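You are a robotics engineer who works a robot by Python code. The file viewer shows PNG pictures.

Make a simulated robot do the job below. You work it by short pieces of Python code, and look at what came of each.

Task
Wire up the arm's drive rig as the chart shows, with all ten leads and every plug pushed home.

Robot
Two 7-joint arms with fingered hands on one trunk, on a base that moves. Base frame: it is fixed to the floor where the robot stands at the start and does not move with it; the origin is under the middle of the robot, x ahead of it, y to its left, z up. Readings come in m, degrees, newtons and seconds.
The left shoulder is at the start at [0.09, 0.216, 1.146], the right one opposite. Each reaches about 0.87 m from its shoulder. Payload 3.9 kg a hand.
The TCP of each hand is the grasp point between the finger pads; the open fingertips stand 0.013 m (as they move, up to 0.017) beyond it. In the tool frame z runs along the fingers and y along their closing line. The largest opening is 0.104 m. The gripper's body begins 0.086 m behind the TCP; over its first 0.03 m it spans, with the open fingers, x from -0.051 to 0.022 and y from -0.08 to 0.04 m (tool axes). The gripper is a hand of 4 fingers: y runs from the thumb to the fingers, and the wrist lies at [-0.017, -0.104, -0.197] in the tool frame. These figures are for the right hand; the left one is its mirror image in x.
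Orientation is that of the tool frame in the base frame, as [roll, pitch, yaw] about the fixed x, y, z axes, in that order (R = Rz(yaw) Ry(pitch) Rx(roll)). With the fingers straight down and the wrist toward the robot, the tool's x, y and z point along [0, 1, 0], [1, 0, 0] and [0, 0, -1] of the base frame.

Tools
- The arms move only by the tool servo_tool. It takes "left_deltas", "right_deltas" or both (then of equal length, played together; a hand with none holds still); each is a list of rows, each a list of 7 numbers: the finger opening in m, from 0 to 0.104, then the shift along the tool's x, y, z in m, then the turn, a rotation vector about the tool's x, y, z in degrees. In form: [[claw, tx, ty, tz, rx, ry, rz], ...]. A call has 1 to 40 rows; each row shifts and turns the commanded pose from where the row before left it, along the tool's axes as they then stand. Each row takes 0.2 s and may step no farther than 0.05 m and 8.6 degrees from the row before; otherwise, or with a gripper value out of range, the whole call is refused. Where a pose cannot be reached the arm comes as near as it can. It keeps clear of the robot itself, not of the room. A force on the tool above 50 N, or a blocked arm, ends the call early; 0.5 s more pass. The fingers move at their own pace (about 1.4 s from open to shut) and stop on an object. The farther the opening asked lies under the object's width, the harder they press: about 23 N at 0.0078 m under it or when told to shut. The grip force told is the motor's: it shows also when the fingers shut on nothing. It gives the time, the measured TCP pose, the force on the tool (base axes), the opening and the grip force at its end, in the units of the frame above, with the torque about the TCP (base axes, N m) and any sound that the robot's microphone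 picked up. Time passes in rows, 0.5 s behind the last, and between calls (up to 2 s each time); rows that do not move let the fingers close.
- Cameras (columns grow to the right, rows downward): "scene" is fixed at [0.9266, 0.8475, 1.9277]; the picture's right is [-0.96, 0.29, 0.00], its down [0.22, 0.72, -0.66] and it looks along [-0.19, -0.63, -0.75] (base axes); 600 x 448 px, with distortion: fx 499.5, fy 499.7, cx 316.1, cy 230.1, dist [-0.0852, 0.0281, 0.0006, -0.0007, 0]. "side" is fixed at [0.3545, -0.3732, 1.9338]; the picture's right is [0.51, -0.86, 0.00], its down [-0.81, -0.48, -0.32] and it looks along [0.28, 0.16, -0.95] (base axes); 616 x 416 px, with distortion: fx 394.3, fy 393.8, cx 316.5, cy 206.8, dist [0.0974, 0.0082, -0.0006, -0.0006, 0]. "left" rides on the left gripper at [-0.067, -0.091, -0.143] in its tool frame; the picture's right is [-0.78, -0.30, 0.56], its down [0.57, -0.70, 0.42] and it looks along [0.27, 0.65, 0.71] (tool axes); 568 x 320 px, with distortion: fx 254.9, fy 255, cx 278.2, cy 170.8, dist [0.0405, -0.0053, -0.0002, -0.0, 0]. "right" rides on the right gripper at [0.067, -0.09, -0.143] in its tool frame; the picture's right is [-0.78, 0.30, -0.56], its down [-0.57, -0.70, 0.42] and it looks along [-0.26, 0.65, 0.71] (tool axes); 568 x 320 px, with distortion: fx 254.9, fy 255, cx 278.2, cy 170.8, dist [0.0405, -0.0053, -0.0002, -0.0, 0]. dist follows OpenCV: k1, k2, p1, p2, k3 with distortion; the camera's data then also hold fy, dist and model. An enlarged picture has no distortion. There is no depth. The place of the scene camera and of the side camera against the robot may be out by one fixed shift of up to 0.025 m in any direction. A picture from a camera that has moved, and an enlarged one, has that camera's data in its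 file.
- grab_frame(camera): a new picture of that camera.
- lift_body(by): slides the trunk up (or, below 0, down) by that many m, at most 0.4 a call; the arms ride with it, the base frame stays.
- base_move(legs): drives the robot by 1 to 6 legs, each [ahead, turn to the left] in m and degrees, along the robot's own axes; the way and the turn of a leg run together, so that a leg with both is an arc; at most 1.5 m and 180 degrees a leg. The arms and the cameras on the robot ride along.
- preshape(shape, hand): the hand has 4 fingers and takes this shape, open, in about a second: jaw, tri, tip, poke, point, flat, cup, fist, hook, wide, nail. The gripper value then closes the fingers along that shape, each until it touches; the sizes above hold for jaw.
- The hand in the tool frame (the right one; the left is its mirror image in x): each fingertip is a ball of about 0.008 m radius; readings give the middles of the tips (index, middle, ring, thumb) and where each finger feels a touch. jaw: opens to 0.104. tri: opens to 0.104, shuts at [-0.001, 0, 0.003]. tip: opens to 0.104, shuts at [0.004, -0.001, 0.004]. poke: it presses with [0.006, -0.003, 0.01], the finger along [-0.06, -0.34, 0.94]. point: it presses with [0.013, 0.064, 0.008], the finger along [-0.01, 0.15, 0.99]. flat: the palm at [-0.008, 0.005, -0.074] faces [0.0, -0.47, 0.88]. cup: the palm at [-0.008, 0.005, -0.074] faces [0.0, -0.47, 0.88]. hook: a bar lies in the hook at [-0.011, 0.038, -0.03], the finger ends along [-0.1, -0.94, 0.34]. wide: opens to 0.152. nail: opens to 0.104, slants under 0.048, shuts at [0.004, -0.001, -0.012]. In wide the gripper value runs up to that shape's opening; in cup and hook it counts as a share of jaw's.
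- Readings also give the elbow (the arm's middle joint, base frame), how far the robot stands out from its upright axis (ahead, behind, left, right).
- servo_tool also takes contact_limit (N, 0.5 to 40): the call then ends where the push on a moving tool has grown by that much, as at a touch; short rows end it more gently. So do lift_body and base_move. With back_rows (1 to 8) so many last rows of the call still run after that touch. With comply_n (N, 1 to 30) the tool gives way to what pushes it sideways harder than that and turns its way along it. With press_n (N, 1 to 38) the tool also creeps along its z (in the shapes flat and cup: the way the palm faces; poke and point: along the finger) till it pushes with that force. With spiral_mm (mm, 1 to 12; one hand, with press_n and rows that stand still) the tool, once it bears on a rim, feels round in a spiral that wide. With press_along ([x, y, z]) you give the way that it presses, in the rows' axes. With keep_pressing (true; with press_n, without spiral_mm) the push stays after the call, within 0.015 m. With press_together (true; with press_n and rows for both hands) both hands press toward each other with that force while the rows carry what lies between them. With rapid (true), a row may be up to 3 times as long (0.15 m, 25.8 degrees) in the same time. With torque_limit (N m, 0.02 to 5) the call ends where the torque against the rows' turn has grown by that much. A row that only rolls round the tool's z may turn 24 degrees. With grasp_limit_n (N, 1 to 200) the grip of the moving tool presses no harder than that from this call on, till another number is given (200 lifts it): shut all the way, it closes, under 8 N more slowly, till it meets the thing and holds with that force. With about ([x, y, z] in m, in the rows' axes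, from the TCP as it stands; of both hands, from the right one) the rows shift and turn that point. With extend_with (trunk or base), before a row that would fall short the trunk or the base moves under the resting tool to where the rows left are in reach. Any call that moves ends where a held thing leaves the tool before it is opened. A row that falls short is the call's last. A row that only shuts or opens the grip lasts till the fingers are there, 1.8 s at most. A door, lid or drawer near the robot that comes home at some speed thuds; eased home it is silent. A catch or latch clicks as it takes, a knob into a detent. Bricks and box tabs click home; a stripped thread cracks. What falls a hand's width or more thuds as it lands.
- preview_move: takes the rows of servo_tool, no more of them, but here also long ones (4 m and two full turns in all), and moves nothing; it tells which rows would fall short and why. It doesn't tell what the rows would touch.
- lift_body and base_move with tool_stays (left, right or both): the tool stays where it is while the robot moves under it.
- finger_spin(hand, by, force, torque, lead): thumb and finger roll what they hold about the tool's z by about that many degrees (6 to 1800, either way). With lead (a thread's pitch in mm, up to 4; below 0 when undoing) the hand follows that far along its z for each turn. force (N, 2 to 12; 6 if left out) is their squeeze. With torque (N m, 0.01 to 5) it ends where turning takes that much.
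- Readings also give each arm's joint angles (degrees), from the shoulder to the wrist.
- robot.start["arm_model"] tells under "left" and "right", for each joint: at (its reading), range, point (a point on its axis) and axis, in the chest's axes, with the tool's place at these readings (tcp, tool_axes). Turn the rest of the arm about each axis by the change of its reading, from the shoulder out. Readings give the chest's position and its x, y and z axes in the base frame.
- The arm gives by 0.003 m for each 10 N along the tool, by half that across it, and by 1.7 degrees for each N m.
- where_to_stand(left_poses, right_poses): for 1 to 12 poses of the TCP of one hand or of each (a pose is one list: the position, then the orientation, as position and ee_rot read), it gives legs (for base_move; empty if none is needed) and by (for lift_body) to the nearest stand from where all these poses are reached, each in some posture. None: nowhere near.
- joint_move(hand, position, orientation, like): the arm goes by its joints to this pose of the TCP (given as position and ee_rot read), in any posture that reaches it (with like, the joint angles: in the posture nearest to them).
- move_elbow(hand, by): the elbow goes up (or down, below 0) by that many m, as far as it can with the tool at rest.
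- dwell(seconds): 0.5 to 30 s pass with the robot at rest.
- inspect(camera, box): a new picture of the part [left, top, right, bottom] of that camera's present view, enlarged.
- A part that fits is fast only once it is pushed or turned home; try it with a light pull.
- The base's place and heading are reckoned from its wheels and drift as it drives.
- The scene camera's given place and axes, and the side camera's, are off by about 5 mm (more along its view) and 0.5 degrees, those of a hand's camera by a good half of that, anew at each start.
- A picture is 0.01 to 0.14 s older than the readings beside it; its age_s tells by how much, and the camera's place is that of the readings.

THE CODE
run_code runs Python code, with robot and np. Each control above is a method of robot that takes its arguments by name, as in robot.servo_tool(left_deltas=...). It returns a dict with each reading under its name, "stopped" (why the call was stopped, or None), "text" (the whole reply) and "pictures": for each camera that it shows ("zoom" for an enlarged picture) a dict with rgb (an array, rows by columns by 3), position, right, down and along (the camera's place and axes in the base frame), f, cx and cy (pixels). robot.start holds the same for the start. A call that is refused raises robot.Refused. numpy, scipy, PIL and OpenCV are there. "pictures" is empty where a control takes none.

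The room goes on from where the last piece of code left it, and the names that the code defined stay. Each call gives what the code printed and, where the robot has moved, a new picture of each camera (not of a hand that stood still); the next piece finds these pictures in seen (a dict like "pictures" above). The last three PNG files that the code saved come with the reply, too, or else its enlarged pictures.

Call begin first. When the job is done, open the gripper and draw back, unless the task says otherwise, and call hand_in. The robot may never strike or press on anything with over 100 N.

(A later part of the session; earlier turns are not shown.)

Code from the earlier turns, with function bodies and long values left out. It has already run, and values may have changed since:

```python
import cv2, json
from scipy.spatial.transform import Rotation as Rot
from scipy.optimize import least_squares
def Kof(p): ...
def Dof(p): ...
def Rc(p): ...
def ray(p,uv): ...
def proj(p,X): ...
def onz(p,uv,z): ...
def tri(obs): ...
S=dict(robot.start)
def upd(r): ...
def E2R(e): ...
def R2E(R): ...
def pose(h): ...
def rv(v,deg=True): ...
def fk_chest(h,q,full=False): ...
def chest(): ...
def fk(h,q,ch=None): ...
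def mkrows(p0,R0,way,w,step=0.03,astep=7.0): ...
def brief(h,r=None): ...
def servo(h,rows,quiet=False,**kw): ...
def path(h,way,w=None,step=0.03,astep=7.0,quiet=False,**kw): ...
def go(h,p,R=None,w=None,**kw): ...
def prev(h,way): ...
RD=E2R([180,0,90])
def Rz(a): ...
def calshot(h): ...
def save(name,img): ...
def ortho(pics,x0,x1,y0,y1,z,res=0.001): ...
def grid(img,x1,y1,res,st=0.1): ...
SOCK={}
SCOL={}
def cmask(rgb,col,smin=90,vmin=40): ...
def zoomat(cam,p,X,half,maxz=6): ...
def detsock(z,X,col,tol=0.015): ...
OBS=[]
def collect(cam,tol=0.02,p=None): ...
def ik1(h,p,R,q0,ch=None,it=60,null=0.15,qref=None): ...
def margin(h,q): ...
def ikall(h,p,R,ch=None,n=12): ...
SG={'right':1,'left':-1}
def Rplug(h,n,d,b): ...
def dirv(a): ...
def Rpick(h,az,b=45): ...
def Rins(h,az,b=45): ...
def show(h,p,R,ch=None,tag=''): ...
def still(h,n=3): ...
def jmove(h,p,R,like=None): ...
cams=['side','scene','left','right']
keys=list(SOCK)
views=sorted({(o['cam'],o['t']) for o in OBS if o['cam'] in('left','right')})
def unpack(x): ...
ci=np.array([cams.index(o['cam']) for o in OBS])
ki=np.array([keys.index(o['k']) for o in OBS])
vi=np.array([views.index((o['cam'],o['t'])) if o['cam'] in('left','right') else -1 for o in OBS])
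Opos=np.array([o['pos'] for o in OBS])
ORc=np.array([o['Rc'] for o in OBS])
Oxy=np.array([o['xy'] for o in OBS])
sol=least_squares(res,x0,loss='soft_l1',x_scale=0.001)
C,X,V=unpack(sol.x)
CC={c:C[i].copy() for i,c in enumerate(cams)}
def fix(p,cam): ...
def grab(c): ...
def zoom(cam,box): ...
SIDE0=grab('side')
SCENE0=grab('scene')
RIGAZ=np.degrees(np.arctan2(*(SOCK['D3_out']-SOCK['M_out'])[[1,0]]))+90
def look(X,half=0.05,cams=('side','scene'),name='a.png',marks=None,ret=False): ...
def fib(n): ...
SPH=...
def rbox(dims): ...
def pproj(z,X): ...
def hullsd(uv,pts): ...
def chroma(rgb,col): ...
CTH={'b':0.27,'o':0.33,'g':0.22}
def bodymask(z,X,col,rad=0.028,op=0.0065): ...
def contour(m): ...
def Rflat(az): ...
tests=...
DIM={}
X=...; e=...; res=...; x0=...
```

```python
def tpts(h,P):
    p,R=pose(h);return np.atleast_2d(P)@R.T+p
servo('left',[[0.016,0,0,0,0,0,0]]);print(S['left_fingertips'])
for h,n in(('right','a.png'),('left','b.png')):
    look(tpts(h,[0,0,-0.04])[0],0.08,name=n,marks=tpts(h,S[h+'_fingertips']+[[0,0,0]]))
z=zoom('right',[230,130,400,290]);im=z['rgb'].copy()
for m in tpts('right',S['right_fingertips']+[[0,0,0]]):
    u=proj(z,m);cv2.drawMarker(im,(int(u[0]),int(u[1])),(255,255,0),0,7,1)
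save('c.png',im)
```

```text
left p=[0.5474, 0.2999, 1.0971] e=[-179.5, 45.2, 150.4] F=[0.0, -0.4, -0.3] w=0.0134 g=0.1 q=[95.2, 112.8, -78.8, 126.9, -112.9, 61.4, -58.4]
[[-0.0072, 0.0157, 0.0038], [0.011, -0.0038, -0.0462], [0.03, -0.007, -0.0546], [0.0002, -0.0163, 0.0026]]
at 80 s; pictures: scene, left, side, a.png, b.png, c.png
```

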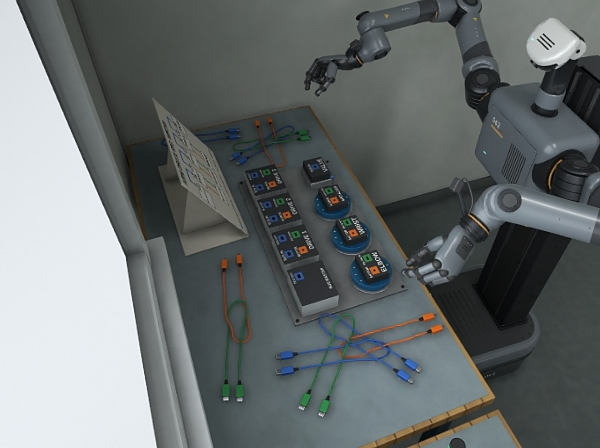

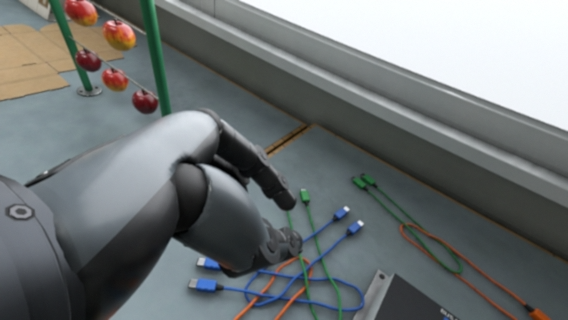

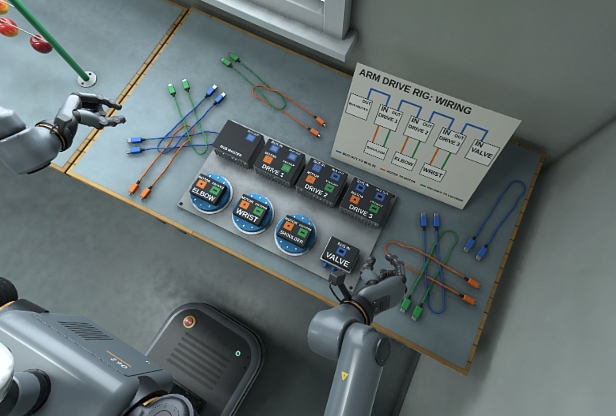

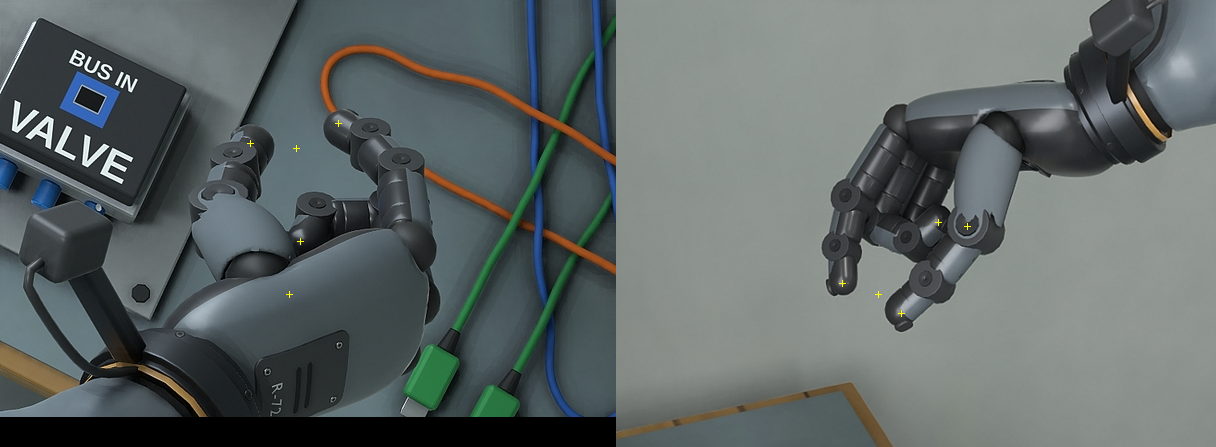

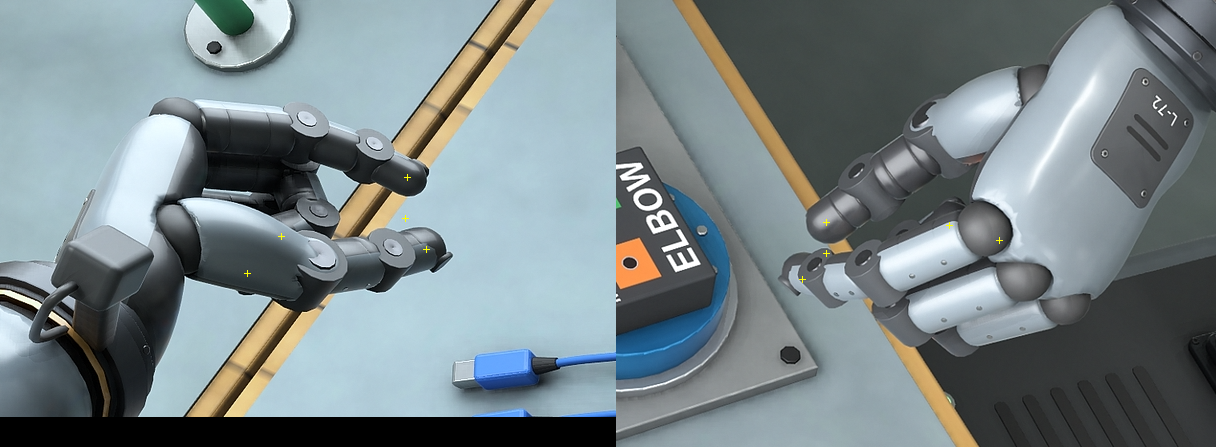

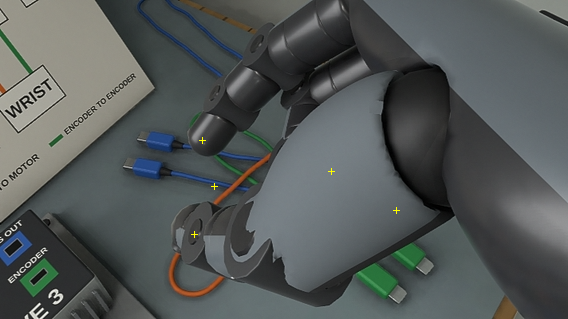

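```python
def totool(h,X):
    p,R=pose(h);return R.T@(X-p)
zs=look(tpts('right',[0,0,-0.04])[0],0.08,name=None)
for nm,a,b in(('midDIP',(316,203),(291,238)),('idxDIP',(368,128),(219,245)),('idxPIP',(401,158),(227,196)),('thIP',(229,153),(309,281)),('thMCP',(219,194),(350,228)),('cam',(65,243),(503,28))):
    X,e=tri([(zs[0],a),(zs[1],b)]);print(nm,totool('right',X),e)
go('right',[0.50,-0.42,1.12],Rins('right',30))
z1=look([0.68,-0.55,0.825],0.04,cams=('side','right'),name='a.png')
z2=look([0.66,0.29,0.825],0.04,name='b.png')
z2=look([0.90,0.13,0.825],0.04,name='c.png')
```

```text
midDIP [-0.0039  0.0037 -0.0318] [0.0002, 0.0002]
idxDIP [ 0.017   0.0255 -0.0104] [0.0003, 0.0003]
idxPIP [ 0.0191  0.0342 -0.0336] [0.0003, 0.0003]
thIP [ 0.0085 -0.0285 -0.0162] [0.0005, 0.0005]
thMCP [ 0.0112 -0.0361 -0.0481] [0.0002, 0.0002]
cam [ 0.0679 -0.0983 -0.1547] [0.0007, 0.0007]
right p=[0.4993, -0.4225, 1.1208] e=[-179.9, -44.9, 30.1] F=[0.1, -0.7, 0.0] w=0.0212 g=0.0 q=[68.9, 138.0, -65.3, 121.3, -86.7, 38.1, -88.6]
at 81 s; pictures: scene, right, side, a.png, b.png, c.png
```

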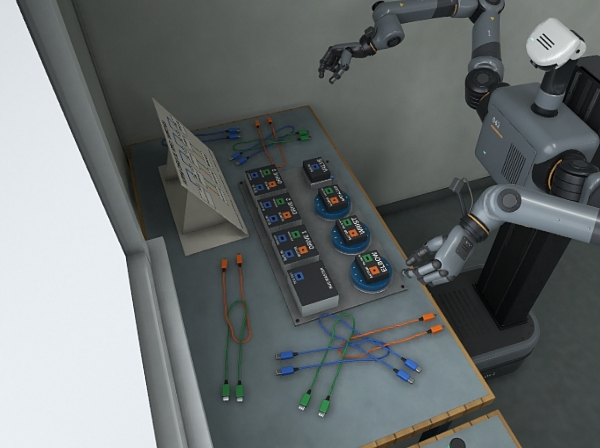

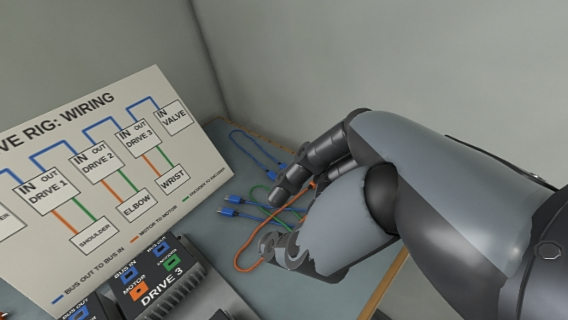

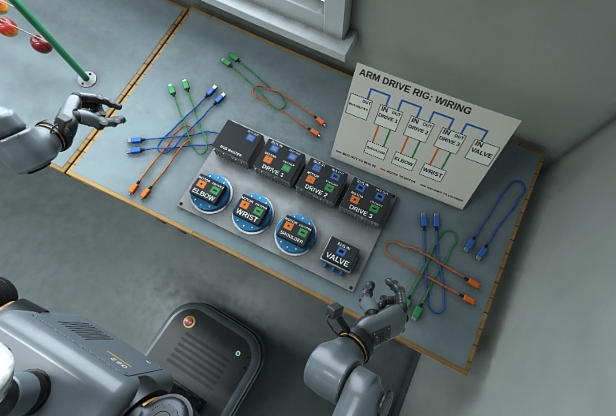

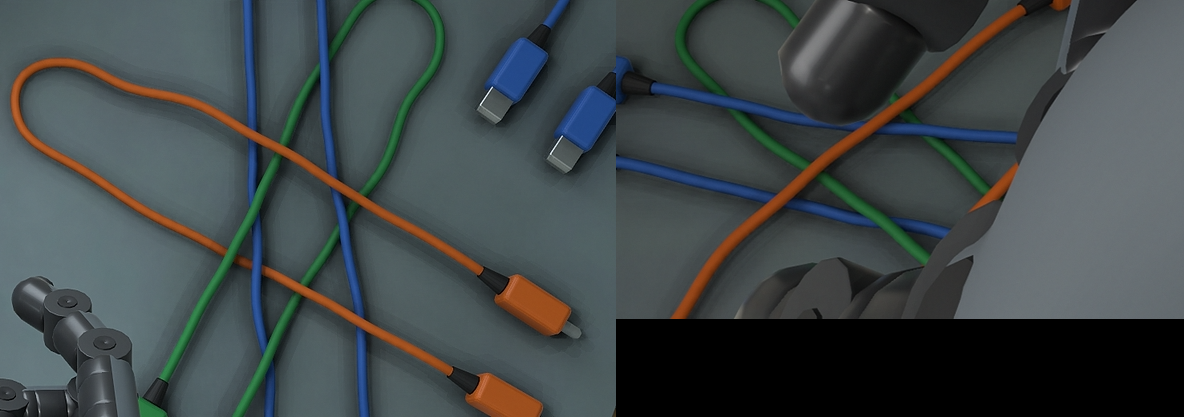

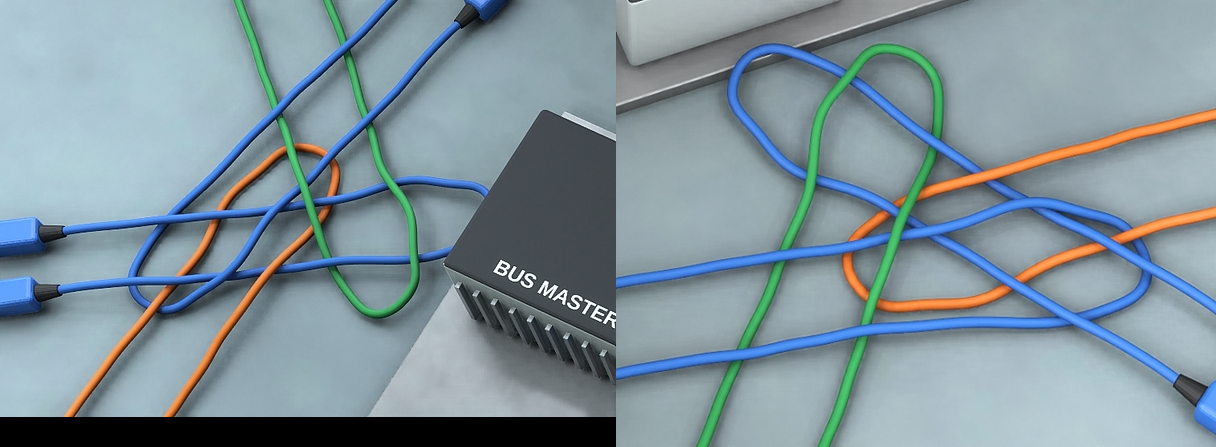

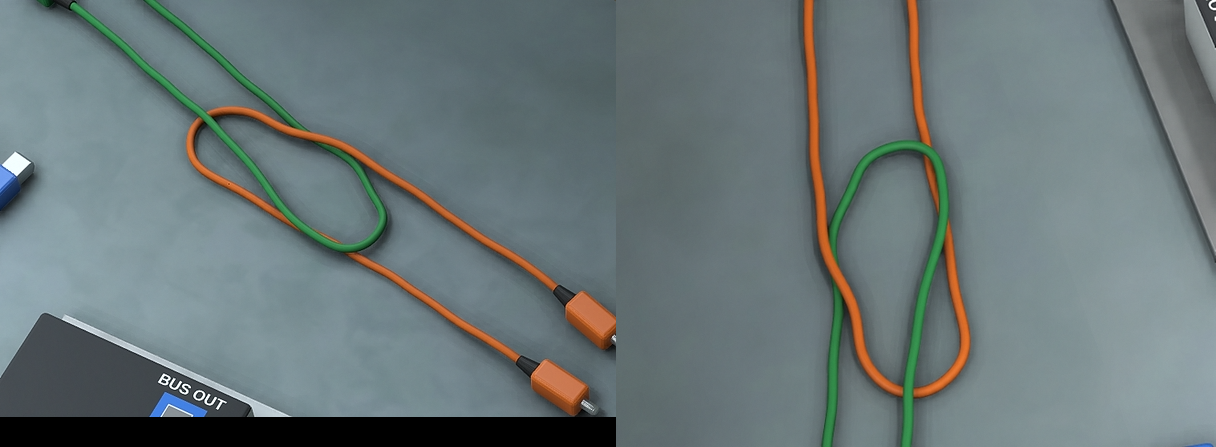

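```python
print('wall/floor side',onz(SIDE0,(419,357),0),onz(SIDE0,(401,410),0))
print('wall/floor scene',onz(SCENE0,(382,208),0),onz(SCENE0,(460,186),0))
print('base front',onz(SIDE0,(200,303),0.25),onz(SIDE0,(258,340),0.25),onz(SIDE0,(160,333),0.25))
print('table corners',[onz(SIDE0,u,0.8205) for u in((467,373),(545,150),(71,171),(190,8))])
zs=[zoom('side',b) for b in([340,50,380,80],[500,105,540,135],[315,140,355,170],[445,195,485,222])]
print('chart',tri([(SIDE0,(357,63)),(SCENE0,(181,181))]),tri([(SIDE0,(521,121)),(SCENE0,(152,97))]),tri([(SIDE0,(330,156)),(SCENE0,(249,236))]),onz(SIDE0,(462,210),0.824),onz(SCENE0,(185,255),0.823))
print('sill',tri([(SIDE0,(343,58)),(SCENE0,(163,236))]))
z=zoom('scene',[100,80,330,280]);save('a.png',z['rgb'])
z=zoom('scene',[380,250,600,448]);save('b.png',z['rgb'])
```

```text
wall/floor side [ 0.5196 -0.7944  0.    ] [ 0.2898 -0.816   0.    ]
wall/floor scene [ 0.0295 -0.8553 -0.    ] [-0.4644 -0.8932  0.    ]
base front [0.2253 0.125  0.25  ] [ 0.225  -0.1602  0.25  ] [0.0547 0.1916 0.25  ]
table corners [array([ 0.4752, -0.7313,  0.8205]), array([ 1.1722, -0.6773,  0.8205]), array([0.392 , 0.5102, 0.8205]), array([1.0673, 0.5702, 0.8205])]
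chart (array([ 0.9742, -0.1143,  1.0911]), [0.003, 0.003]) (array([ 1.0213, -0.529 ,  1.0859]), [0.0006, 0.0006]) (array([ 0.8283, -0.1264,  0.8257]), [0.0002, 0.0002]) [ 0.8719 -0.5464  0.824 ] [ 1.0187 -0.1101  0.823 ]
sill (array([ 1.0468, -0.0408,  0.9876]), [0.0041, 0.0041])
at 81 s; pictures: a.png, b.png
```

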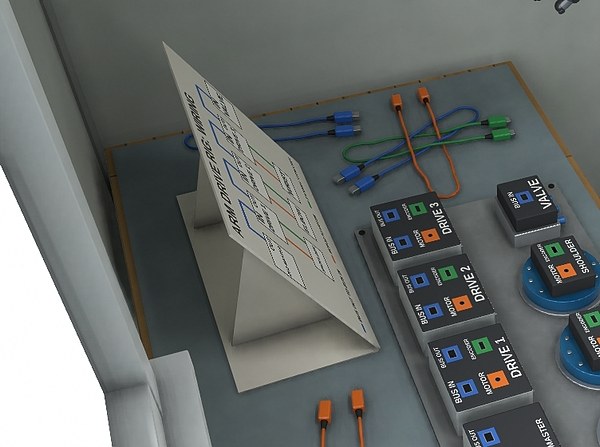

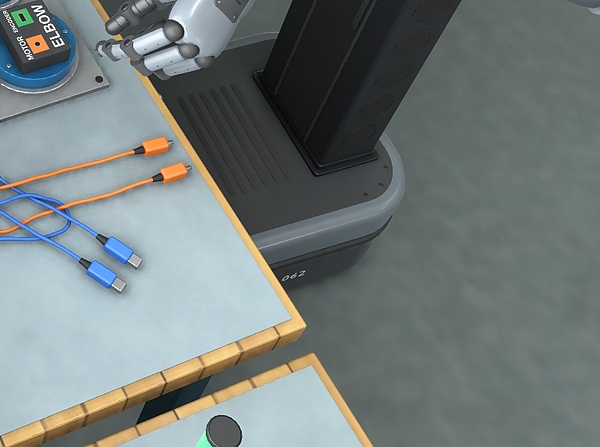

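```python
def tips(h):
    f=np.array(S[h+'_fingertips']);return f[0],f[3]
for h in('right','left'):
    for w in(0.036,0.026,0.016,0.008,0.026):
        servo(h,[[w,0,0,0,0,0,0]]*2,quiet=True);A=[]
        for i in range(3):upd(robot.dwell(seconds=0.5));A.append(tips(h))
        a,b=np.mean(A,0);print(h,w,S[h+'_grip_width'],a,b,'gap',round(np.linalg.norm(a-b)-0.016,4),'sd',np.std(A,0).max().round(4))
```

```text
right 0.036 0.0362 [0.0085 0.0256 0.0049] [-0.0005 -0.0267  0.0031] gap 0.0371 sd 0.0
right 0.026 0.0244 [0.0094 0.02   0.0046] [-0.0003 -0.0219  0.0031] gap 0.027 sd 0.0
right 0.016 0.016 [0.0081 0.0156 0.0047] [ 0.     -0.0166  0.0027] gap 0.0173 sd 0.0
right 0.008 0.0075 [0.0081 0.0108 0.0046] [ 0.0002 -0.012   0.0028] gap 0.0082 sd 0.0
right 0.026 0.0249 [0.0086 0.0205 0.0043] [ 0.     -0.0223  0.0024] gap 0.0277 sd 0.0
left 0.036 0.0343 [-0.0095  0.0238  0.0049] [ 0.0006 -0.027   0.0024] gap 0.0359 sd 0.0
left 0.026 0.0236 [-0.0078  0.0191  0.0048] [-0.0001 -0.0207  0.0026] gap 0.0246 sd 0.0
left 0.016 0.0134 [-0.0083  0.0141  0.0045] [ 0.0005 -0.0153  0.0035] gap 0.0147 sd 0.0
left 0.008 0.0064 [-0.008   0.0116  0.0032] [-0.0005 -0.0123  0.0027] gap 0.0091 sd 0.0
left 0.026 0.0246 [-0.0089  0.0202  0.0042] [ 0.0001 -0.021   0.0029] gap 0.0262 sd 0.0
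at 107 s; pictures: scene, right, left, side
```

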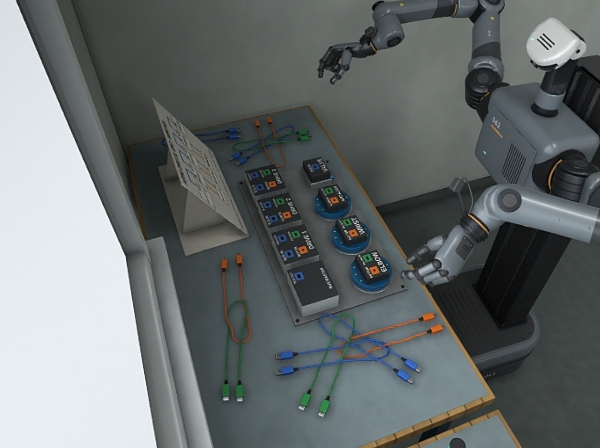

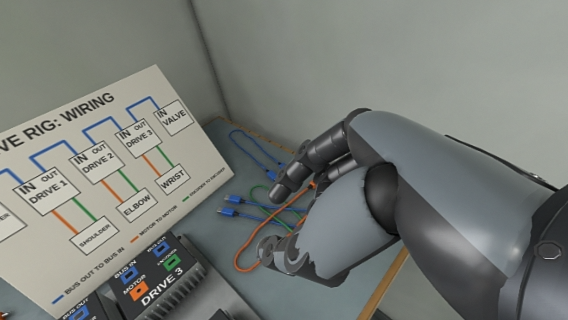

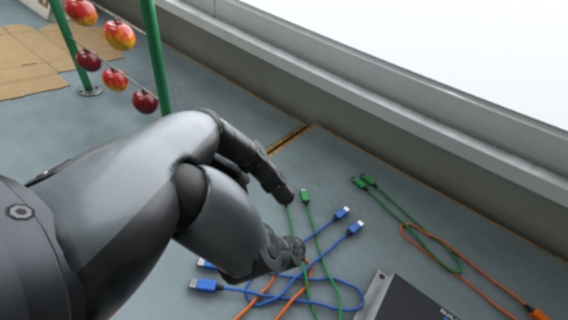

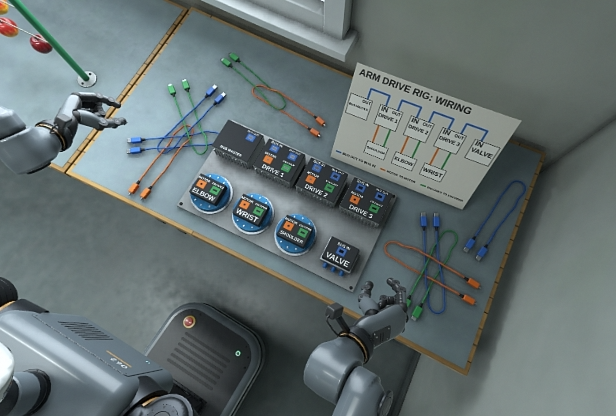

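```python
TZ=0.8205
def pinch(h):
    s=SG[h];u=np.array([s*0.0082,0.0312,0.0015]);u/=np.linalg.norm(u);z=np.array([0,0,1.]);z=z-u*(u@z);z/=np.linalg.norm(z)
    return np.array([s*0.0041,-0.0004,0.0036]),np.array([np.cross(u,z),u,z]).T
PC={h:pinch(h)[0] for h in SG};PQ={h:pinch(h)[1] for h in SG}
def Tpinch(h,X,n,d,b):
    R=Rplug(h,n,d,b)@PQ[h].T;return np.array(X,float)-R@PC[h],R
def Tpick(h,X,az,b=42): return Tpinch(h,X,dirv(az),[0,0,-1],b)
def Tins(h,X,az=RIGAZ,b=42): return Tpinch(h,X,[0,0,-1],dirv(az),b)
def stand(x,y=0,yaw=0,dz=0): return np.array([x,y,1.122+dz]),Rz(yaw)
FA=[80,60,-80,90,-130,80,-30]
def best(h,T,ch,seeds=(FA,)):
    b=(-99,None)
    for s in seeds:
        q,e=ik1(h,T[0],T[1],s,ch,45)
        if e<0.002 and margin(h,q)>b[0]:b=(margin(h,q),q)
    return b
for st in[(0,0,0,0),(0.1,0,0,0),(0.18,0,0,0),(0.18,0,0,0.1),(0.18,0,0,-0.07),(0.12,0,-20,0),(0.12,0,20,0)]:
    ch=stand(*st);print(st)
    for h in SG:
        print('  ',h,' '.join(f"{k}:{best(h,Tins(h,SOCK[k]+[0,0,0.03]),ch)[0]:.0f}" for k in SOCK if best(h,Tins(h,SOCK[k]+[0,0,0.03]),ch)[0]>0))
```

```text
(0, 0, 0, 0)
   right D1_in:18 D1_out:31 D1_mot:27 D1_enc:29 D2_in:34 D2_out:37 D2_mot:32 D2_enc:34 D3_in:41 D3_out:44 D3_mot:37 D3_enc:40 EL_mot:17 EL_enc:20 WR_mot:23 WR_enc:24 SH_mot:24 SH_enc:23 V_in:26
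   left M_out:28 D1_in:9 D1_mot:23 EL_mot:21 EL_enc:21 WR_mot:19 WR_enc:17 SH_mot:10
(0.1, 0, 0, 0)
   right M_out:21 D1_in:24 D1_out:26 D1_mot:24 D1_enc:25 D2_in:28 D2_out:29 D2_mot:26 D2_enc:27 D3_in:32 D3_out:35 D3_mot:29 D3_enc:32 EL_mot:17 EL_enc:20 WR_mot:23 WR_enc:23 SH_mot:21 SH_enc:16 V_in:8
   left M_out:24 D1_in:21 D1_out:18 D1_mot:20 D1_enc:18 D2_mot:7 EL_mot:20 EL_enc:21 WR_mot:20 WR_enc:18 SH_mot:12 SH_enc:4
(0.18, 0, 0, 0)
   right M_out:20 D1_in:23 D1_out:24 D1_mot:23 D1_enc:23 D2_in:24 D2_out:24 D2_mot:23 D2_enc:22 D3_in:25 D3_out:29 D3_mot:22 D3_enc:23 EL_mot:17 EL_enc:20 WR_mot:23 WR_enc:24 SH_mot:10 SH_enc:4
   left M_out:22 D1_in:20 D1_out:18 D1_mot:20 D1_enc:18 D2_in:13 D2_mot:13 EL_mot:14 EL_enc:21 WR_mot:21 WR_enc:19 SH_mot:13 SH_enc:5
(0.18, 0, 0, 0.1)
   right M_out:19 D1_in:26 D1_out:28 D1_mot:26 D1_enc:27 D2_in:29 D2_out:30 D2_mot:28 D2_enc:27 D3_in:31 D3_out:26 D3_mot:28 D3_enc:23 EL_mot:7 EL_enc:14 WR_mot:26 WR_enc:27 SH_mot:19 SH_enc:14 V_in:2
   left M_out:26 D1_in:24 D1_out:21 D1_mot:23 D1_enc:20 D2_in:5 D2_mot:8 EL_mot:23 EL_enc:27 WR_mot:24 WR_enc:19 SH_mot:4
(0.18, 0, 0, -0.07)
   right M_out:17 D1_in:20 D1_out:21 D1_mot:19 D1_enc:20 D2_in:21 D2_out:20 D2_mot:19 D2_enc:18 D3_in:21 D3_out:25 D3_mot:18 D3_enc:22 EL_mot:14 EL_enc:16 WR_mot:19 WR_enc:19 SH_mot:7 SH_enc:1
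   left M_out:18 D1_in:17 D1_out:15 D1_mot:17 D1_enc:15 D2_in:10 D2_mot:10 D2_enc:3 EL_mot:11 EL_enc:17 WR_mot:17 WR_enc:15 SH_mot:10 SH_enc:7
(0.12, 0, -20, 0)
   right D1_in:9 D1_out:21 D1_mot:15 D1_enc:25 D2_in:33 D2_out:36 D2_mot:32 D2_enc:34 D3_in:39 D3_out:42 D3_mot:37 D3_enc:39 EL_mot:0 EL_enc:8 WR_mot:25 WR_enc:27 SH_mot:28 SH_enc:28 V_in:22
   left M_out:15 D1_in:17 D1_out:16 D1_mot:16 D1_enc:16 D2_in:14 D2_out:11 D2_mot:14 D2_enc:10 EL_mot:6 EL_enc:13 WR_mot:18 WR_enc:17 SH_mot:14 SH_enc:11
(0.12, 0, 20, 0)
   right M_out:19 D1_in:19 D1_out:19 D1_mot:18 D1_enc:17 D2_in:18 D2_out:19 D2_mot:15 D2_enc:16 D3_in:26 D3_out:31 D3_mot:21 D3_enc:23 EL_mot:17 EL_enc:19 WR_mot:19 WR_enc:16 SH_mot:1
   left M_out:26 D1_in:9 D1_mot:14 EL_mot:26 EL_enc:25 WR_mot:19 WR_enc:12
at 107 s; pictures: none, as the robot has not moved
```

```python
TWO=[np.eye(3),np.zeros(3)]   # world <- odometry
def pose(h): return TWO[0]@np.array(S[h+'_position'],float)+TWO[1],TWO[0]@E2R(S[h+'_ee_rot'])
def chest(): return TWO[0]@np.array(S['chest position'])+TWO[1],TWO[0]@np.array(S['chest axes']).T
def fix(p,cam):
    p=dict(p);d=CC[cam];R=Rc(p);U,_,Vt=np.linalg.svd(R);R=U@Vt;pos=np.array(p['position'],float)
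    if cam in SG: R=R@TWO[0].T;pos=TWO[0]@pos+TWO[1]
    p['position']=pos+R.T@d[:3];R2=Rot.from_rotvec(d[3:]).as_matrix()@R
    p['right'],p['down'],p['along']=R2;p['cam']=cam;return p
def jmove(h,p,R,like=None):
    p=TWO[0].T@(np.array(p)-TWO[1]);R=TWO[0].T@R
    kw=dict(hand=h,position=[float(x) for x in p],orientation=[float(x) for x in R2E(R)])
    if like is not None: kw['like']=[float(x) for x in like]
    r=upd(robot.joint_move(**kw));brief(h,r);return r
def sockobs(cam,tol=0.012):
    p=grab(cam);out=[]
    for k,X in SOCK.items():
        z=zoomat(cam,p,X,0.04)
        if z is None:continue
        d=detsock(z,X,SCOL[k],tol)
        if d is not None and abs(max(d[2][:2])-0.0263)<0.0012 and abs(min(d[2][:2])-0.0232)<0.0012:out.append((k,d[1]))
    return out
def reloc(obs,apply=True):
    A=np.array([o[1] for o in obs])[:,:2];B=np.array([SOCK[o[0]] for o in obs])[:,:2]
    a,b=A-A.mean(0),B-B.mean(0);th=np.arctan2((a[:,0]*b[:,1]-a[:,1]*b[:,0]).sum(),(a*b).sum())
    R=Rz(np.degrees(th));t=np.r_[B.mean(0),0]-R@np.r_[A.mean(0),0]
    print('reloc n',len(obs),'yaw',np.degrees(th).round(3),'shift at rig',(B-A).mean(0),'rms',np.sqrt(((A@R[:2,:2].T+t[:2]-B)**2).mean()).round(5))
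    if apply:TWO[1]=R@TWO[1]+t;TWO[0]=R@TWO[0]
r=upd(robot.base_move(legs=[[0.12,0]]));print(r['stopped'],S['robot x, y, heading'],S['chest position'])
print(grab('side')['position'],SIDE0['position'])
show('right',*Tpinch('right',[0.68,-0.42,1.05],dirv(-90),[0,0,-1],90))
show('right',*Tpinch('right',[0.80,-0.63,0.83],dirv(-90),[0,0,-1],90))
show('right',*Tpinch('right',[0.80,-0.63,0.83],dirv(180),[0,0,-1],90))
show('right',*Tpinch('right',[0.80,-0.63,0.83],dirv(0),[0,0,-1],90))
for az in(-20,-50,-90):show('right',*Tpick('right',[0.80,-0.63,0.83],az),tag=az)
```

```text
None [0.1194, 0.0029, 0.0] [0.1221, 0.0001, 1.1238]
[ 0.3452 -0.3667  1.9357] [ 0.3452 -0.3667  1.9357]
 right [([11, 94, 3, 117, 72, -72, 47], 27, [0.24, -0.51, 1.15]), ([-9, 118, 10, 94, -78, 51, -154], 18, [0.23, -0.48, 1.26])]
 right [([46, 56, -19, 39, 62, -51, -6], 37, [0.39, -0.43, 1.05]), ([62, 39, 55, 20, -6, -55, -30], 18, [0.45, -0.37, 1.07])]
 right []
 right []
-20 right []
-50 right [([20, 70, -31, 70, 54, -9, -27], 68, [0.29, -0.48, 1.03]), ([24, 73, -44, 62, 10, 3, 24], 60, [0.3, -0.48, 1.04])]
-90 right [([34, 63, -47, 63, 1, -47, 44], 61, [0.34, -0.45, 1.02]), ([28, 36, -2, 58, -21, -44, 14], 56, [0.36, -0.38, 0.94])]
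at 109 s; pictures: scene, right, left, side
```

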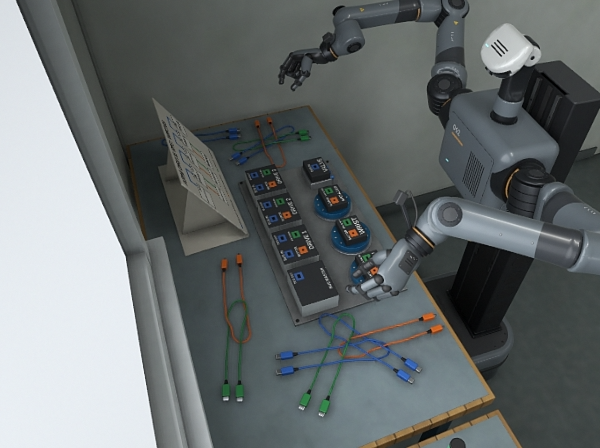

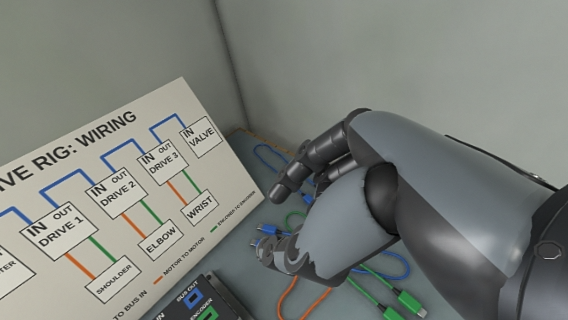

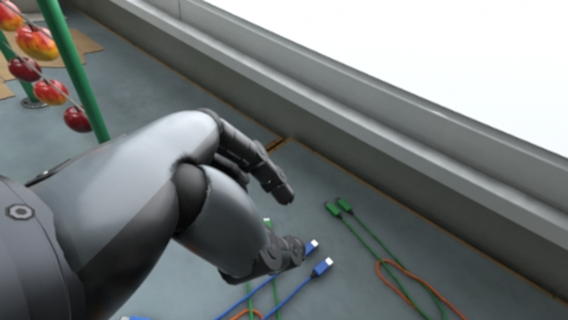

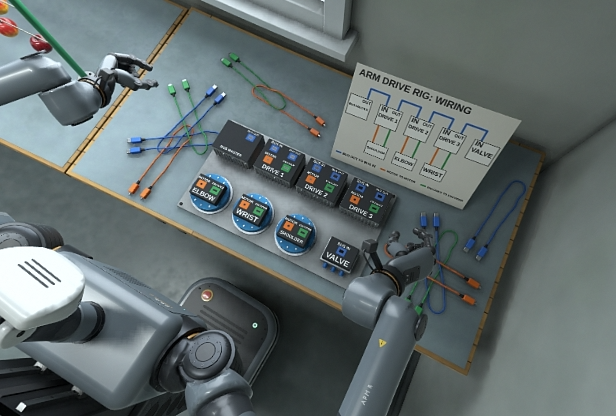

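```python
go('right',[0.64,-0.15,1.03],Rins('right',35));still('right')
reloc(sockobs('right'))
def fitplug(X,col,az=None,cams=('side','scene'),flat=True,R0=None,zs=None,name=None,half=0.04,rad=0.028,verbose=True,fixz=False):
    X=np.array(X,float);P=rbox(DIM[col])
    zs=zs or look(X,half,cams=cams,name=None);vs=[]
    for z in zs:
        if z is None:continue
        b=bodymask(z,X,col,rad)
        if b is not None:vs.append((z,contour(b[0]),b[2],b[1]))
    if not vs:print('no plug seen');return None
    zc=TZ+DIM[col][2]/2
    if R0 is None:
        X=onz(vs[0][0],vs[0][3],zc) if (len(vs)==1 or fixz) else tri([(v[0],v[3]) for v in vs])[0];R0=Rflat(az)
    def mk(x):
        if flat:return X+x[:3],Rz(x[5]*2000)@R0
        return X+x[:3],R0@rv(x[3:]*2000)
    def res(x):
        p,R=mk(x);W=P@R.T+p;out=[hullsd(pproj(z,W),c)/ppm*1000 for z,c,ppm,_ in vs]
        out=np.concatenate(out);out=np.where(out>0,out,-0.5*np.log1p(np.abs(out)/0.5))
        return np.r_[out,x[3:]*20,(p[2]-zc)*(3000 if (len(vs)==1 or fixz) and flat else 0)]
    s=least_squares(res,np.zeros(6),loss='soft_l1',f_scale=0.3,x_scale=0.001);p,R=mk(s.x)
    if name:drawplug([v[0] for v in vs],p,R,col,name)
    if verbose:print(col,p,'az',round(float(np.degrees(np.arctan2(R[1,0],R[0,0]))),1),'el',round(float(np.degrees(np.arcsin(R[2,0]))),1),'views',[v[0]['cam'] for v in vs],'med',np.median(np.abs(s.fun)).round(2))
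    return p,R
NOSE={'b':(0.012,0.012,0.009),'g':(0.009,0.013,0.005),'o':(0.009,0.005,0.005)}
def drawplug(zs,p,R,col,name,extra=None):
    ims=[];L=DIM[col][0];nl,nw,nt=NOSE[col]
    N=np.array([[L/2+a*nl,b*nw/2,c*nt/2] for a in(0,1) for b in(-1,1) for c in(-1,1)])
    for z in zs:
        if z is None:continue
        im=z['rgb'].copy()
        for P in(rbox(DIM[col]),N):
            uv=pproj(z,P@R.T+p);hh=cv2.convexHull((uv*16).astype(np.int32));cv2.polylines(im,[hh],True,(255,255,0),1,cv2.LINE_AA,4)
        u=proj(z,p);H,W=im.shape[:2];x0=int(np.clip(u[0]-170,0,W-340));y0=int(np.clip(u[1]-155,0,H-310));ims.append(im[y0:y0+310,x0:x0+340])
    save(name,np.hstack(ims))
def azof(R): return float(np.degrees(np.arctan2(R[1,0],R[0,0])))
a=fitplug([0.79,-0.605,0.828],'b',178,name='a.png');b=fitplug([0.785,-0.645,0.828],'b',178,name='b.png')
for bb in(100,110):show('right',*Tpick('right',a[0],azof(a[1]),bb))
```

```text
right p=[0.6404, -0.1488, 1.033] e=[-179.9, -45.1, 34.8] F=[0.9, 0.1, 0.2] w=0.025 g=0.0 q=[67.9, 84.1, -50.2, 136.7, -130.3, 84.9, -38.4]
Traceback (most recent call last):
  File "code25", line 2, in <module>
    reloc(sockobs('right'))
    ~~~~~^^^^^^^^^^^^^^^^^^
  File "code24", line 23, in reloc
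    A=np.array([o[1] for o in obs])[:,:2];B=np.array([SOCK[o[0]] for o in obs])[:,:2]
      ~~~~~~~~~~~~~~~~~~~~~~~~~~~~~^^^^^^
IndexError: too many indices for array: array is 1-dimensional, but 2 were indexed
at 112 s; pictures: scene, right, side, 531_zoom.png, 532_zoom.png, 533_zoom.png
```

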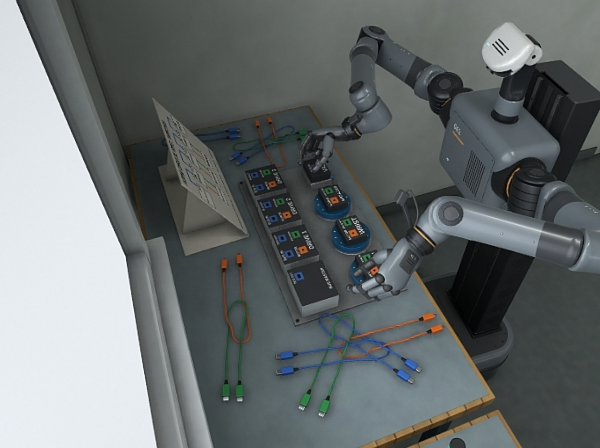

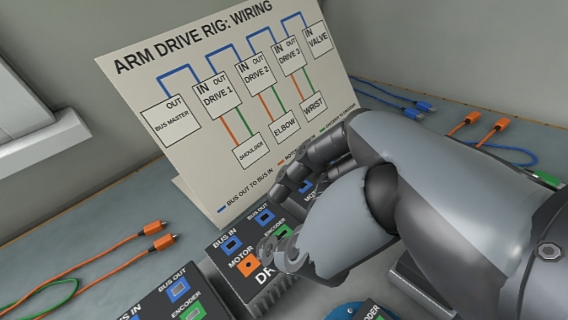

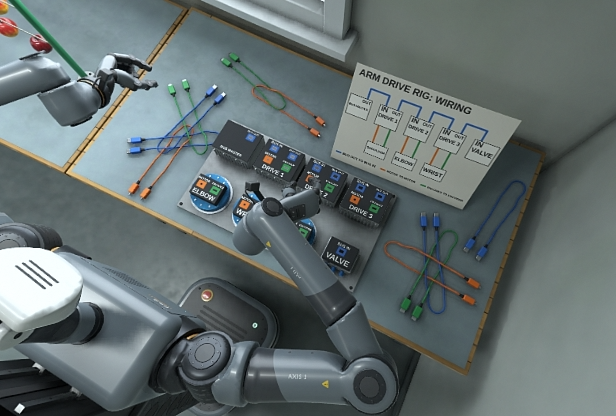

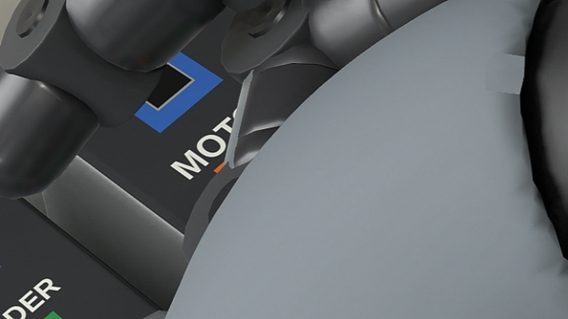

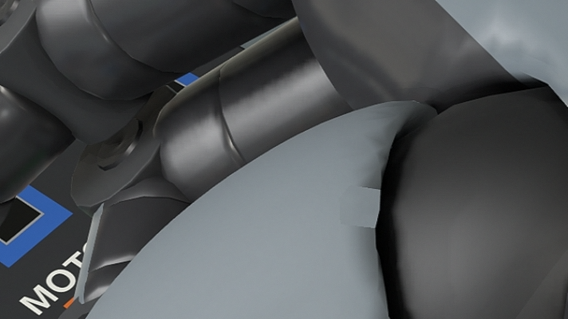

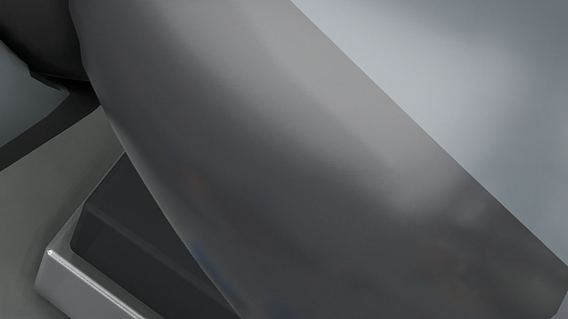

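```python
def nopic(): save('z.png',np.zeros((4,4,3),np.uint8))
def sockobs(cam,tol=0.012):
    p=grab(cam);out=[]
    for k,X in SOCK.items():
        z=zoomat(cam,p,X,0.04)
        if z is None:continue
        d=detsock(z,X,SCOL[k],tol)
        if d is not None and abs(max(d[2][:2])-0.0252)<0.001 and abs(min(d[2][:2])-0.0222)<0.001:out.append((k,d[1]))
    return out
o=sockobs('right');print([(k,(x-SOCK[k]).round(4)) for k,x in o])
def fitplug(X,col,az=None,cams=('side','scene'),flat=True,R0=None,zs=None,name=None,half=0.04,rad=0.028,verbose=True,fixz=False):
    X=np.array(X,float);P=rbox(DIM[col])
    zs=zs or look(X,half,cams=cams,name=None);vs=[]
    for z in zs:
        if z is None:continue
        b=bodymask(z,X,col,rad)
        if b is not None:vs.append((z,contour(b[0]),b[2],b[1]))
    if not vs:print('no plug seen');return None
    zc=TZ+DIM[col][2]/2
    if R0 is None:
        X=onz(vs[0][0],vs[0][3],zc) if (len(vs)==1 or fixz) else tri([(v[0],v[3]) for v in vs])[0];R0=Rflat(az)
    def mk(x):
        if flat:return X+x[:3],Rz(x[5]*2000)@R0
        return X+x[:3],R0@rv(x[3:]*2000)
    def res(x):
        p,R=mk(x);W=P@R.T+p;out=[hullsd(pproj(z,W),c)/ppm*1000 for z,c,ppm,_ in vs]
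        out=np.concatenate(out);out=np.where(out>0,out,-0.5*np.log1p(np.abs(out)/0.5))
        return np.r_[out,x[3:]*20,(p[2]-zc)*(3000 if (len(vs)==1 or fixz) and flat else 0)]
    s=least_squares(res,np.zeros(6),loss='soft_l1',f_scale=0.3,x_scale=0.001);p,R=mk(s.x)
    if name:drawplug([v[0] for v in vs],p,R,col,name)
    if verbose:print(col,p,'az',round(float(np.degrees(np.arctan2(R[1,0],R[0,0]))),1),'el',round(float(np.degrees(np.arcsin(R[2,0]))),1),'views',[v[0]['cam'] for v in vs],'med',np.median(np.abs(s.fun)).round(2))
    return p,R
NOSE={'b':(0.012,0.012,0.009),'g':(0.009,0.013,0.005),'o':(0.009,0.005,0.005)}
def drawplug(zs,p,R,col,name,extra=None):
    ims=[];L=DIM[col][0];nl,nw,nt=NOSE[col]
    N=np.array([[L/2+a*nl,b*nw/2,c*nt/2] for a in(0,1) for b in(-1,1) for c in(-1,1)])
    for z in zs:
        if z is None:continue
        im=z['rgb'].copy()
        for P in(rbox(DIM[col]),N):
            uv=pproj(z,P@R.T+p);hh=cv2.convexHull((uv*16).astype(np.int32));cv2.polylines(im,[hh],True,(255,255,0),1,cv2.LINE_AA,4)
        u=proj(z,p);H,W=im.shape[:2];x0=int(np.clip(u[0]-170,0,W-340));y0=int(np.clip(u[1]-155,0,H-310));ims.append(im[y0:y0+310,x0:x0+340])
    save(name,np.hstack(ims))
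def azof(R): return float(np.degrees(np.arctan2(R[1,0],R[0,0])))
a=fitplug([0.79,-0.605,0.828],'b',178,name='a.png');b=fitplug([0.785,-0.645,0.828],'b',178,name='b.png')
for bb in(100,110):show('right',*Tpick('right',a[0],azof(a[1]),bb))
```

```text
[('D1_out', array([0.0003, 0.0018, 0.    ])), ('D2_in', array([0.0004, 0.0019, 0.    ])), ('D2_out', array([0.0004, 0.0019, 0.    ])), ('D2_mot', array([0.0004, 0.0018, 0.    ]))]
b [ 0.7888 -0.6057  0.8266] az 172.8 el 0.0 views ['side', 'scene'] med 0.13
b [ 0.7838 -0.6433  0.8265] az 172.8 el 0.0 views ['side', 'scene'] med 0.14
 right [([76, 25, 103, 34, 68, 64, -101], 32, [0.48, -0.3, 1.09]), ([61, 41, -45, 21, 29, -80, 111], 19, [0.46, -0.34, 1.06])]
 right [([49, 27, 18, 38, -27, -78, 104], 36, [0.44, -0.32, 0.99]), ([77, 13, 105, 59, 80, 51, -110], 36, [0.49, -0.24, 1.07])]
at 112 s; pictures: a.png, b.png
```

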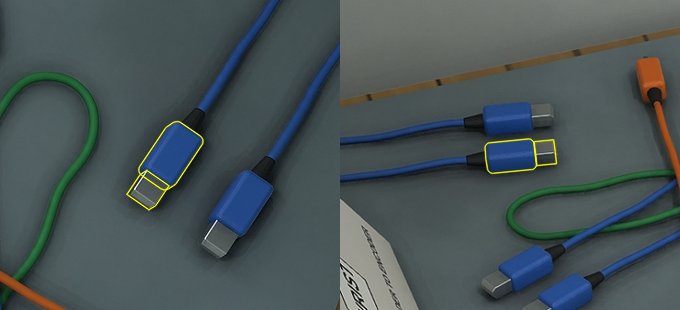

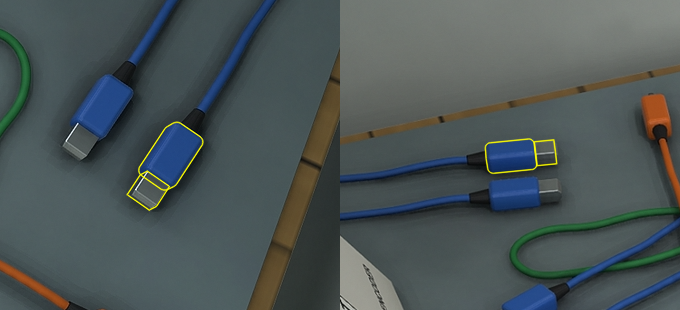

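```python
HS=[('itip',(0.0086,0.0205,0.0043),0.008),('iDIP',(0.009,0.03,-0.012),0.0105),('iPIP',(0.011,0.038,-0.035),0.011),('iP',(0.011,0.035,-0.058),0.011),('iMCP',(0.011,0.03,-0.082),0.013),
('ttip',(0,-0.022,0.0024),0.008),('tIP',(0,-0.03,-0.018),0.011),('tMCP',(0.001,-0.038,-0.05),0.013),('tb',(0.003,-0.035,-0.08),0.02),
('mtip',(-0.011,-0.004,-0.046),0.008),('mDIP',(-0.011,0.004,-0.032),0.0105),('mPIP',(-0.011,0.03,-0.032),0.011),('rDIP',(-0.031,0.004,-0.038),0.0105),('rPIP',(-0.034,0.03,-0.036),0.011),('rP',(-0.035,0.03,-0.06),0.011),('rMCP',(-0.035,0.03,-0.085),0.014),
('palm',(-0.015,-0.01,-0.11),0.036),('w0',(-0.017,-0.07,-0.155),0.04),('w1',(-0.017,-0.104,-0.197),0.05),('cam',(0.069,-0.096,-0.15),0.02)]
RR=Rz(RIGAZ)
def rig(k,dx,dy,z): 
    p=SOCK[k]+RR@np.array([dx,dy,0]);p[2]=z;return p
BOX={'table':(np.array([0.78,-0.08,TZ-0.02]),Rz(3.9),np.array([0.35,0.63,0.02])),
'plate':(rig('D2_in',-0.125,0.04,TZ+0.003),RR,np.array([0.16,0.28,0.004])),
'drives':(rig('D2_in',-0.027,0.04,0.85),RR,np.array([0.053,0.272,0.0305])),
'wall':(np.array([0.5,-0.895,1.0]),Rz(3.9),np.array([2,0.1,1.5])),
'back':(np.array([1.25,0,1.0]),Rz(3.9),np.array([0.1,2,1.5])),
'sill':(np.array([1.10,0.55,0.97]),Rz(3.9),np.array([0.10,0.6,0.03]))}
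for k in('EL','WR','SH'):BOX[k]=(rig(k+'_mot',-0.008,-0.022,0.85),RR,np.array([0.035,0.045,0.0305]))
BOX['V']=(rig('V_in',-0.01,0,0.85),RR,np.array([0.04,0.045,0.0305]))
c0,c1,c2=np.array([0.8283,-0.1264,0.8257]),np.array([0.8719,-0.5464,0.824]),np.array([0.974,-0.1143,1.091])
e1=(c1-c0)/np.linalg.norm(c1-c0);e2=c2-c0;e2-=e1*(e1@e2);l2=np.linalg.norm(e2);e2/=l2;e3=np.cross(e1,e2)
BOX['chart']=((c0+c1)/2+e2*l2/2,np.array([e1,e2,e3]).T,np.array([0.213,l2/2,0.003]))
BOX['chartfoot']=(np.array([0.945,-0.326,0.83]),Rz(5.9),np.array([0.09,0.21,0.01]))
SEATED={}
def boxd(P,b):
    q=np.abs((P-b[0])@b[1])-b[2];return np.linalg.norm(np.maximum(q,0),axis=-1)+np.minimum(q.max(-1),0)
def spheres(h,T,q=None,ch=None):
    P=np.array([s[1] for s in HS])*[SG[h],1,1];P=P@T[1].T+T[0];r=[s[2] for s in HS];nm=[s[0] for s in HS]
    if q is not None:
        c,C=ch or chest();pts=fk_chest(h,q,True)[2]@C.T+c
        for a,b,rr,n in((1,3,0.065,'upper'),(3,4,0.06,'fore'),(4,5,0.05,'fore2'),(5,6,0.05,'wr')):
            for t in(0.33,0.66,1):P=np.vstack([P,pts[a]*(1-t)+pts[b]*t]);r.append(rr);nm.append(n)
    return P,np.array(r),nm
def clear(h,T,q=None,lim=0.02,skip=(),ch=None):
    P,r,nm=spheres(h,T,q,ch);out=[]
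    B=dict(BOX)
    for k,(col,Rp) in SEATED.items():
        B['p:'+k]=(SOCK[k]+[0,0,0.015],Rp,np.array(DIM[col][:3])/2);B['r:'+k]=(SOCK[k]+[0,0,0.04],np.eye(3),np.array([0.003,0.003,0.01]))
    for k,b in B.items():
        if k in skip or k[2:] in skip:continue
        d=boxd(P,b)-r
        if k=='table':d[[0,1,5,6]]=1
        i=np.argmin(d)
        if d[i]<lim:out.append((k,nm[i],round(float(d[i])*1000)))
    return out
def Q(h): return np.array(S[h+'_joint angles'])
T=Tpick('right',a[0],azof(a[1]),108)
print(clear('right',T,[49,27,18,38,-27,-78,104],0.05))
print(clear('right',Tins('right',SOCK['D3_in']+[0,0,0.019]),FA,0.05))
show('right',[0.62,-0.25,1.05],Rz(15)@RD)
jmove('right',[0.62,-0.25,1.08],Rz(15)@RD,[60,90,-50,125,-100,85,-125]);still('right')
reloc(sockobs('right'));nopic()
```

```text
[('table', 'rPIP', 20), ('V', 'fore', 28)]
[('drives', 'rPIP', 8)]
 right [([-11, 115, 25, 133, 94, -52, 40], 11, [0.22, -0.48, 1.25]), ([69, 106, -56, 116, -80, 58, -162], 10, [0.25, -0.49, 1.23])]
right p=[0.6201, -0.2496, 1.0792] e=[-180.0, 0.0, 105.1] F=[0.0, 0.1, -0.8] w=0.025 g=0.0 q=[37.3, 94.6, -13.3, 112.1, -86.1, 72.6, -161.4]
reloc n 14 yaw -0.007 shift at rig [-0.001   0.0002] rms 6e-05
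at 116 s; pictures: scene, right, side
```

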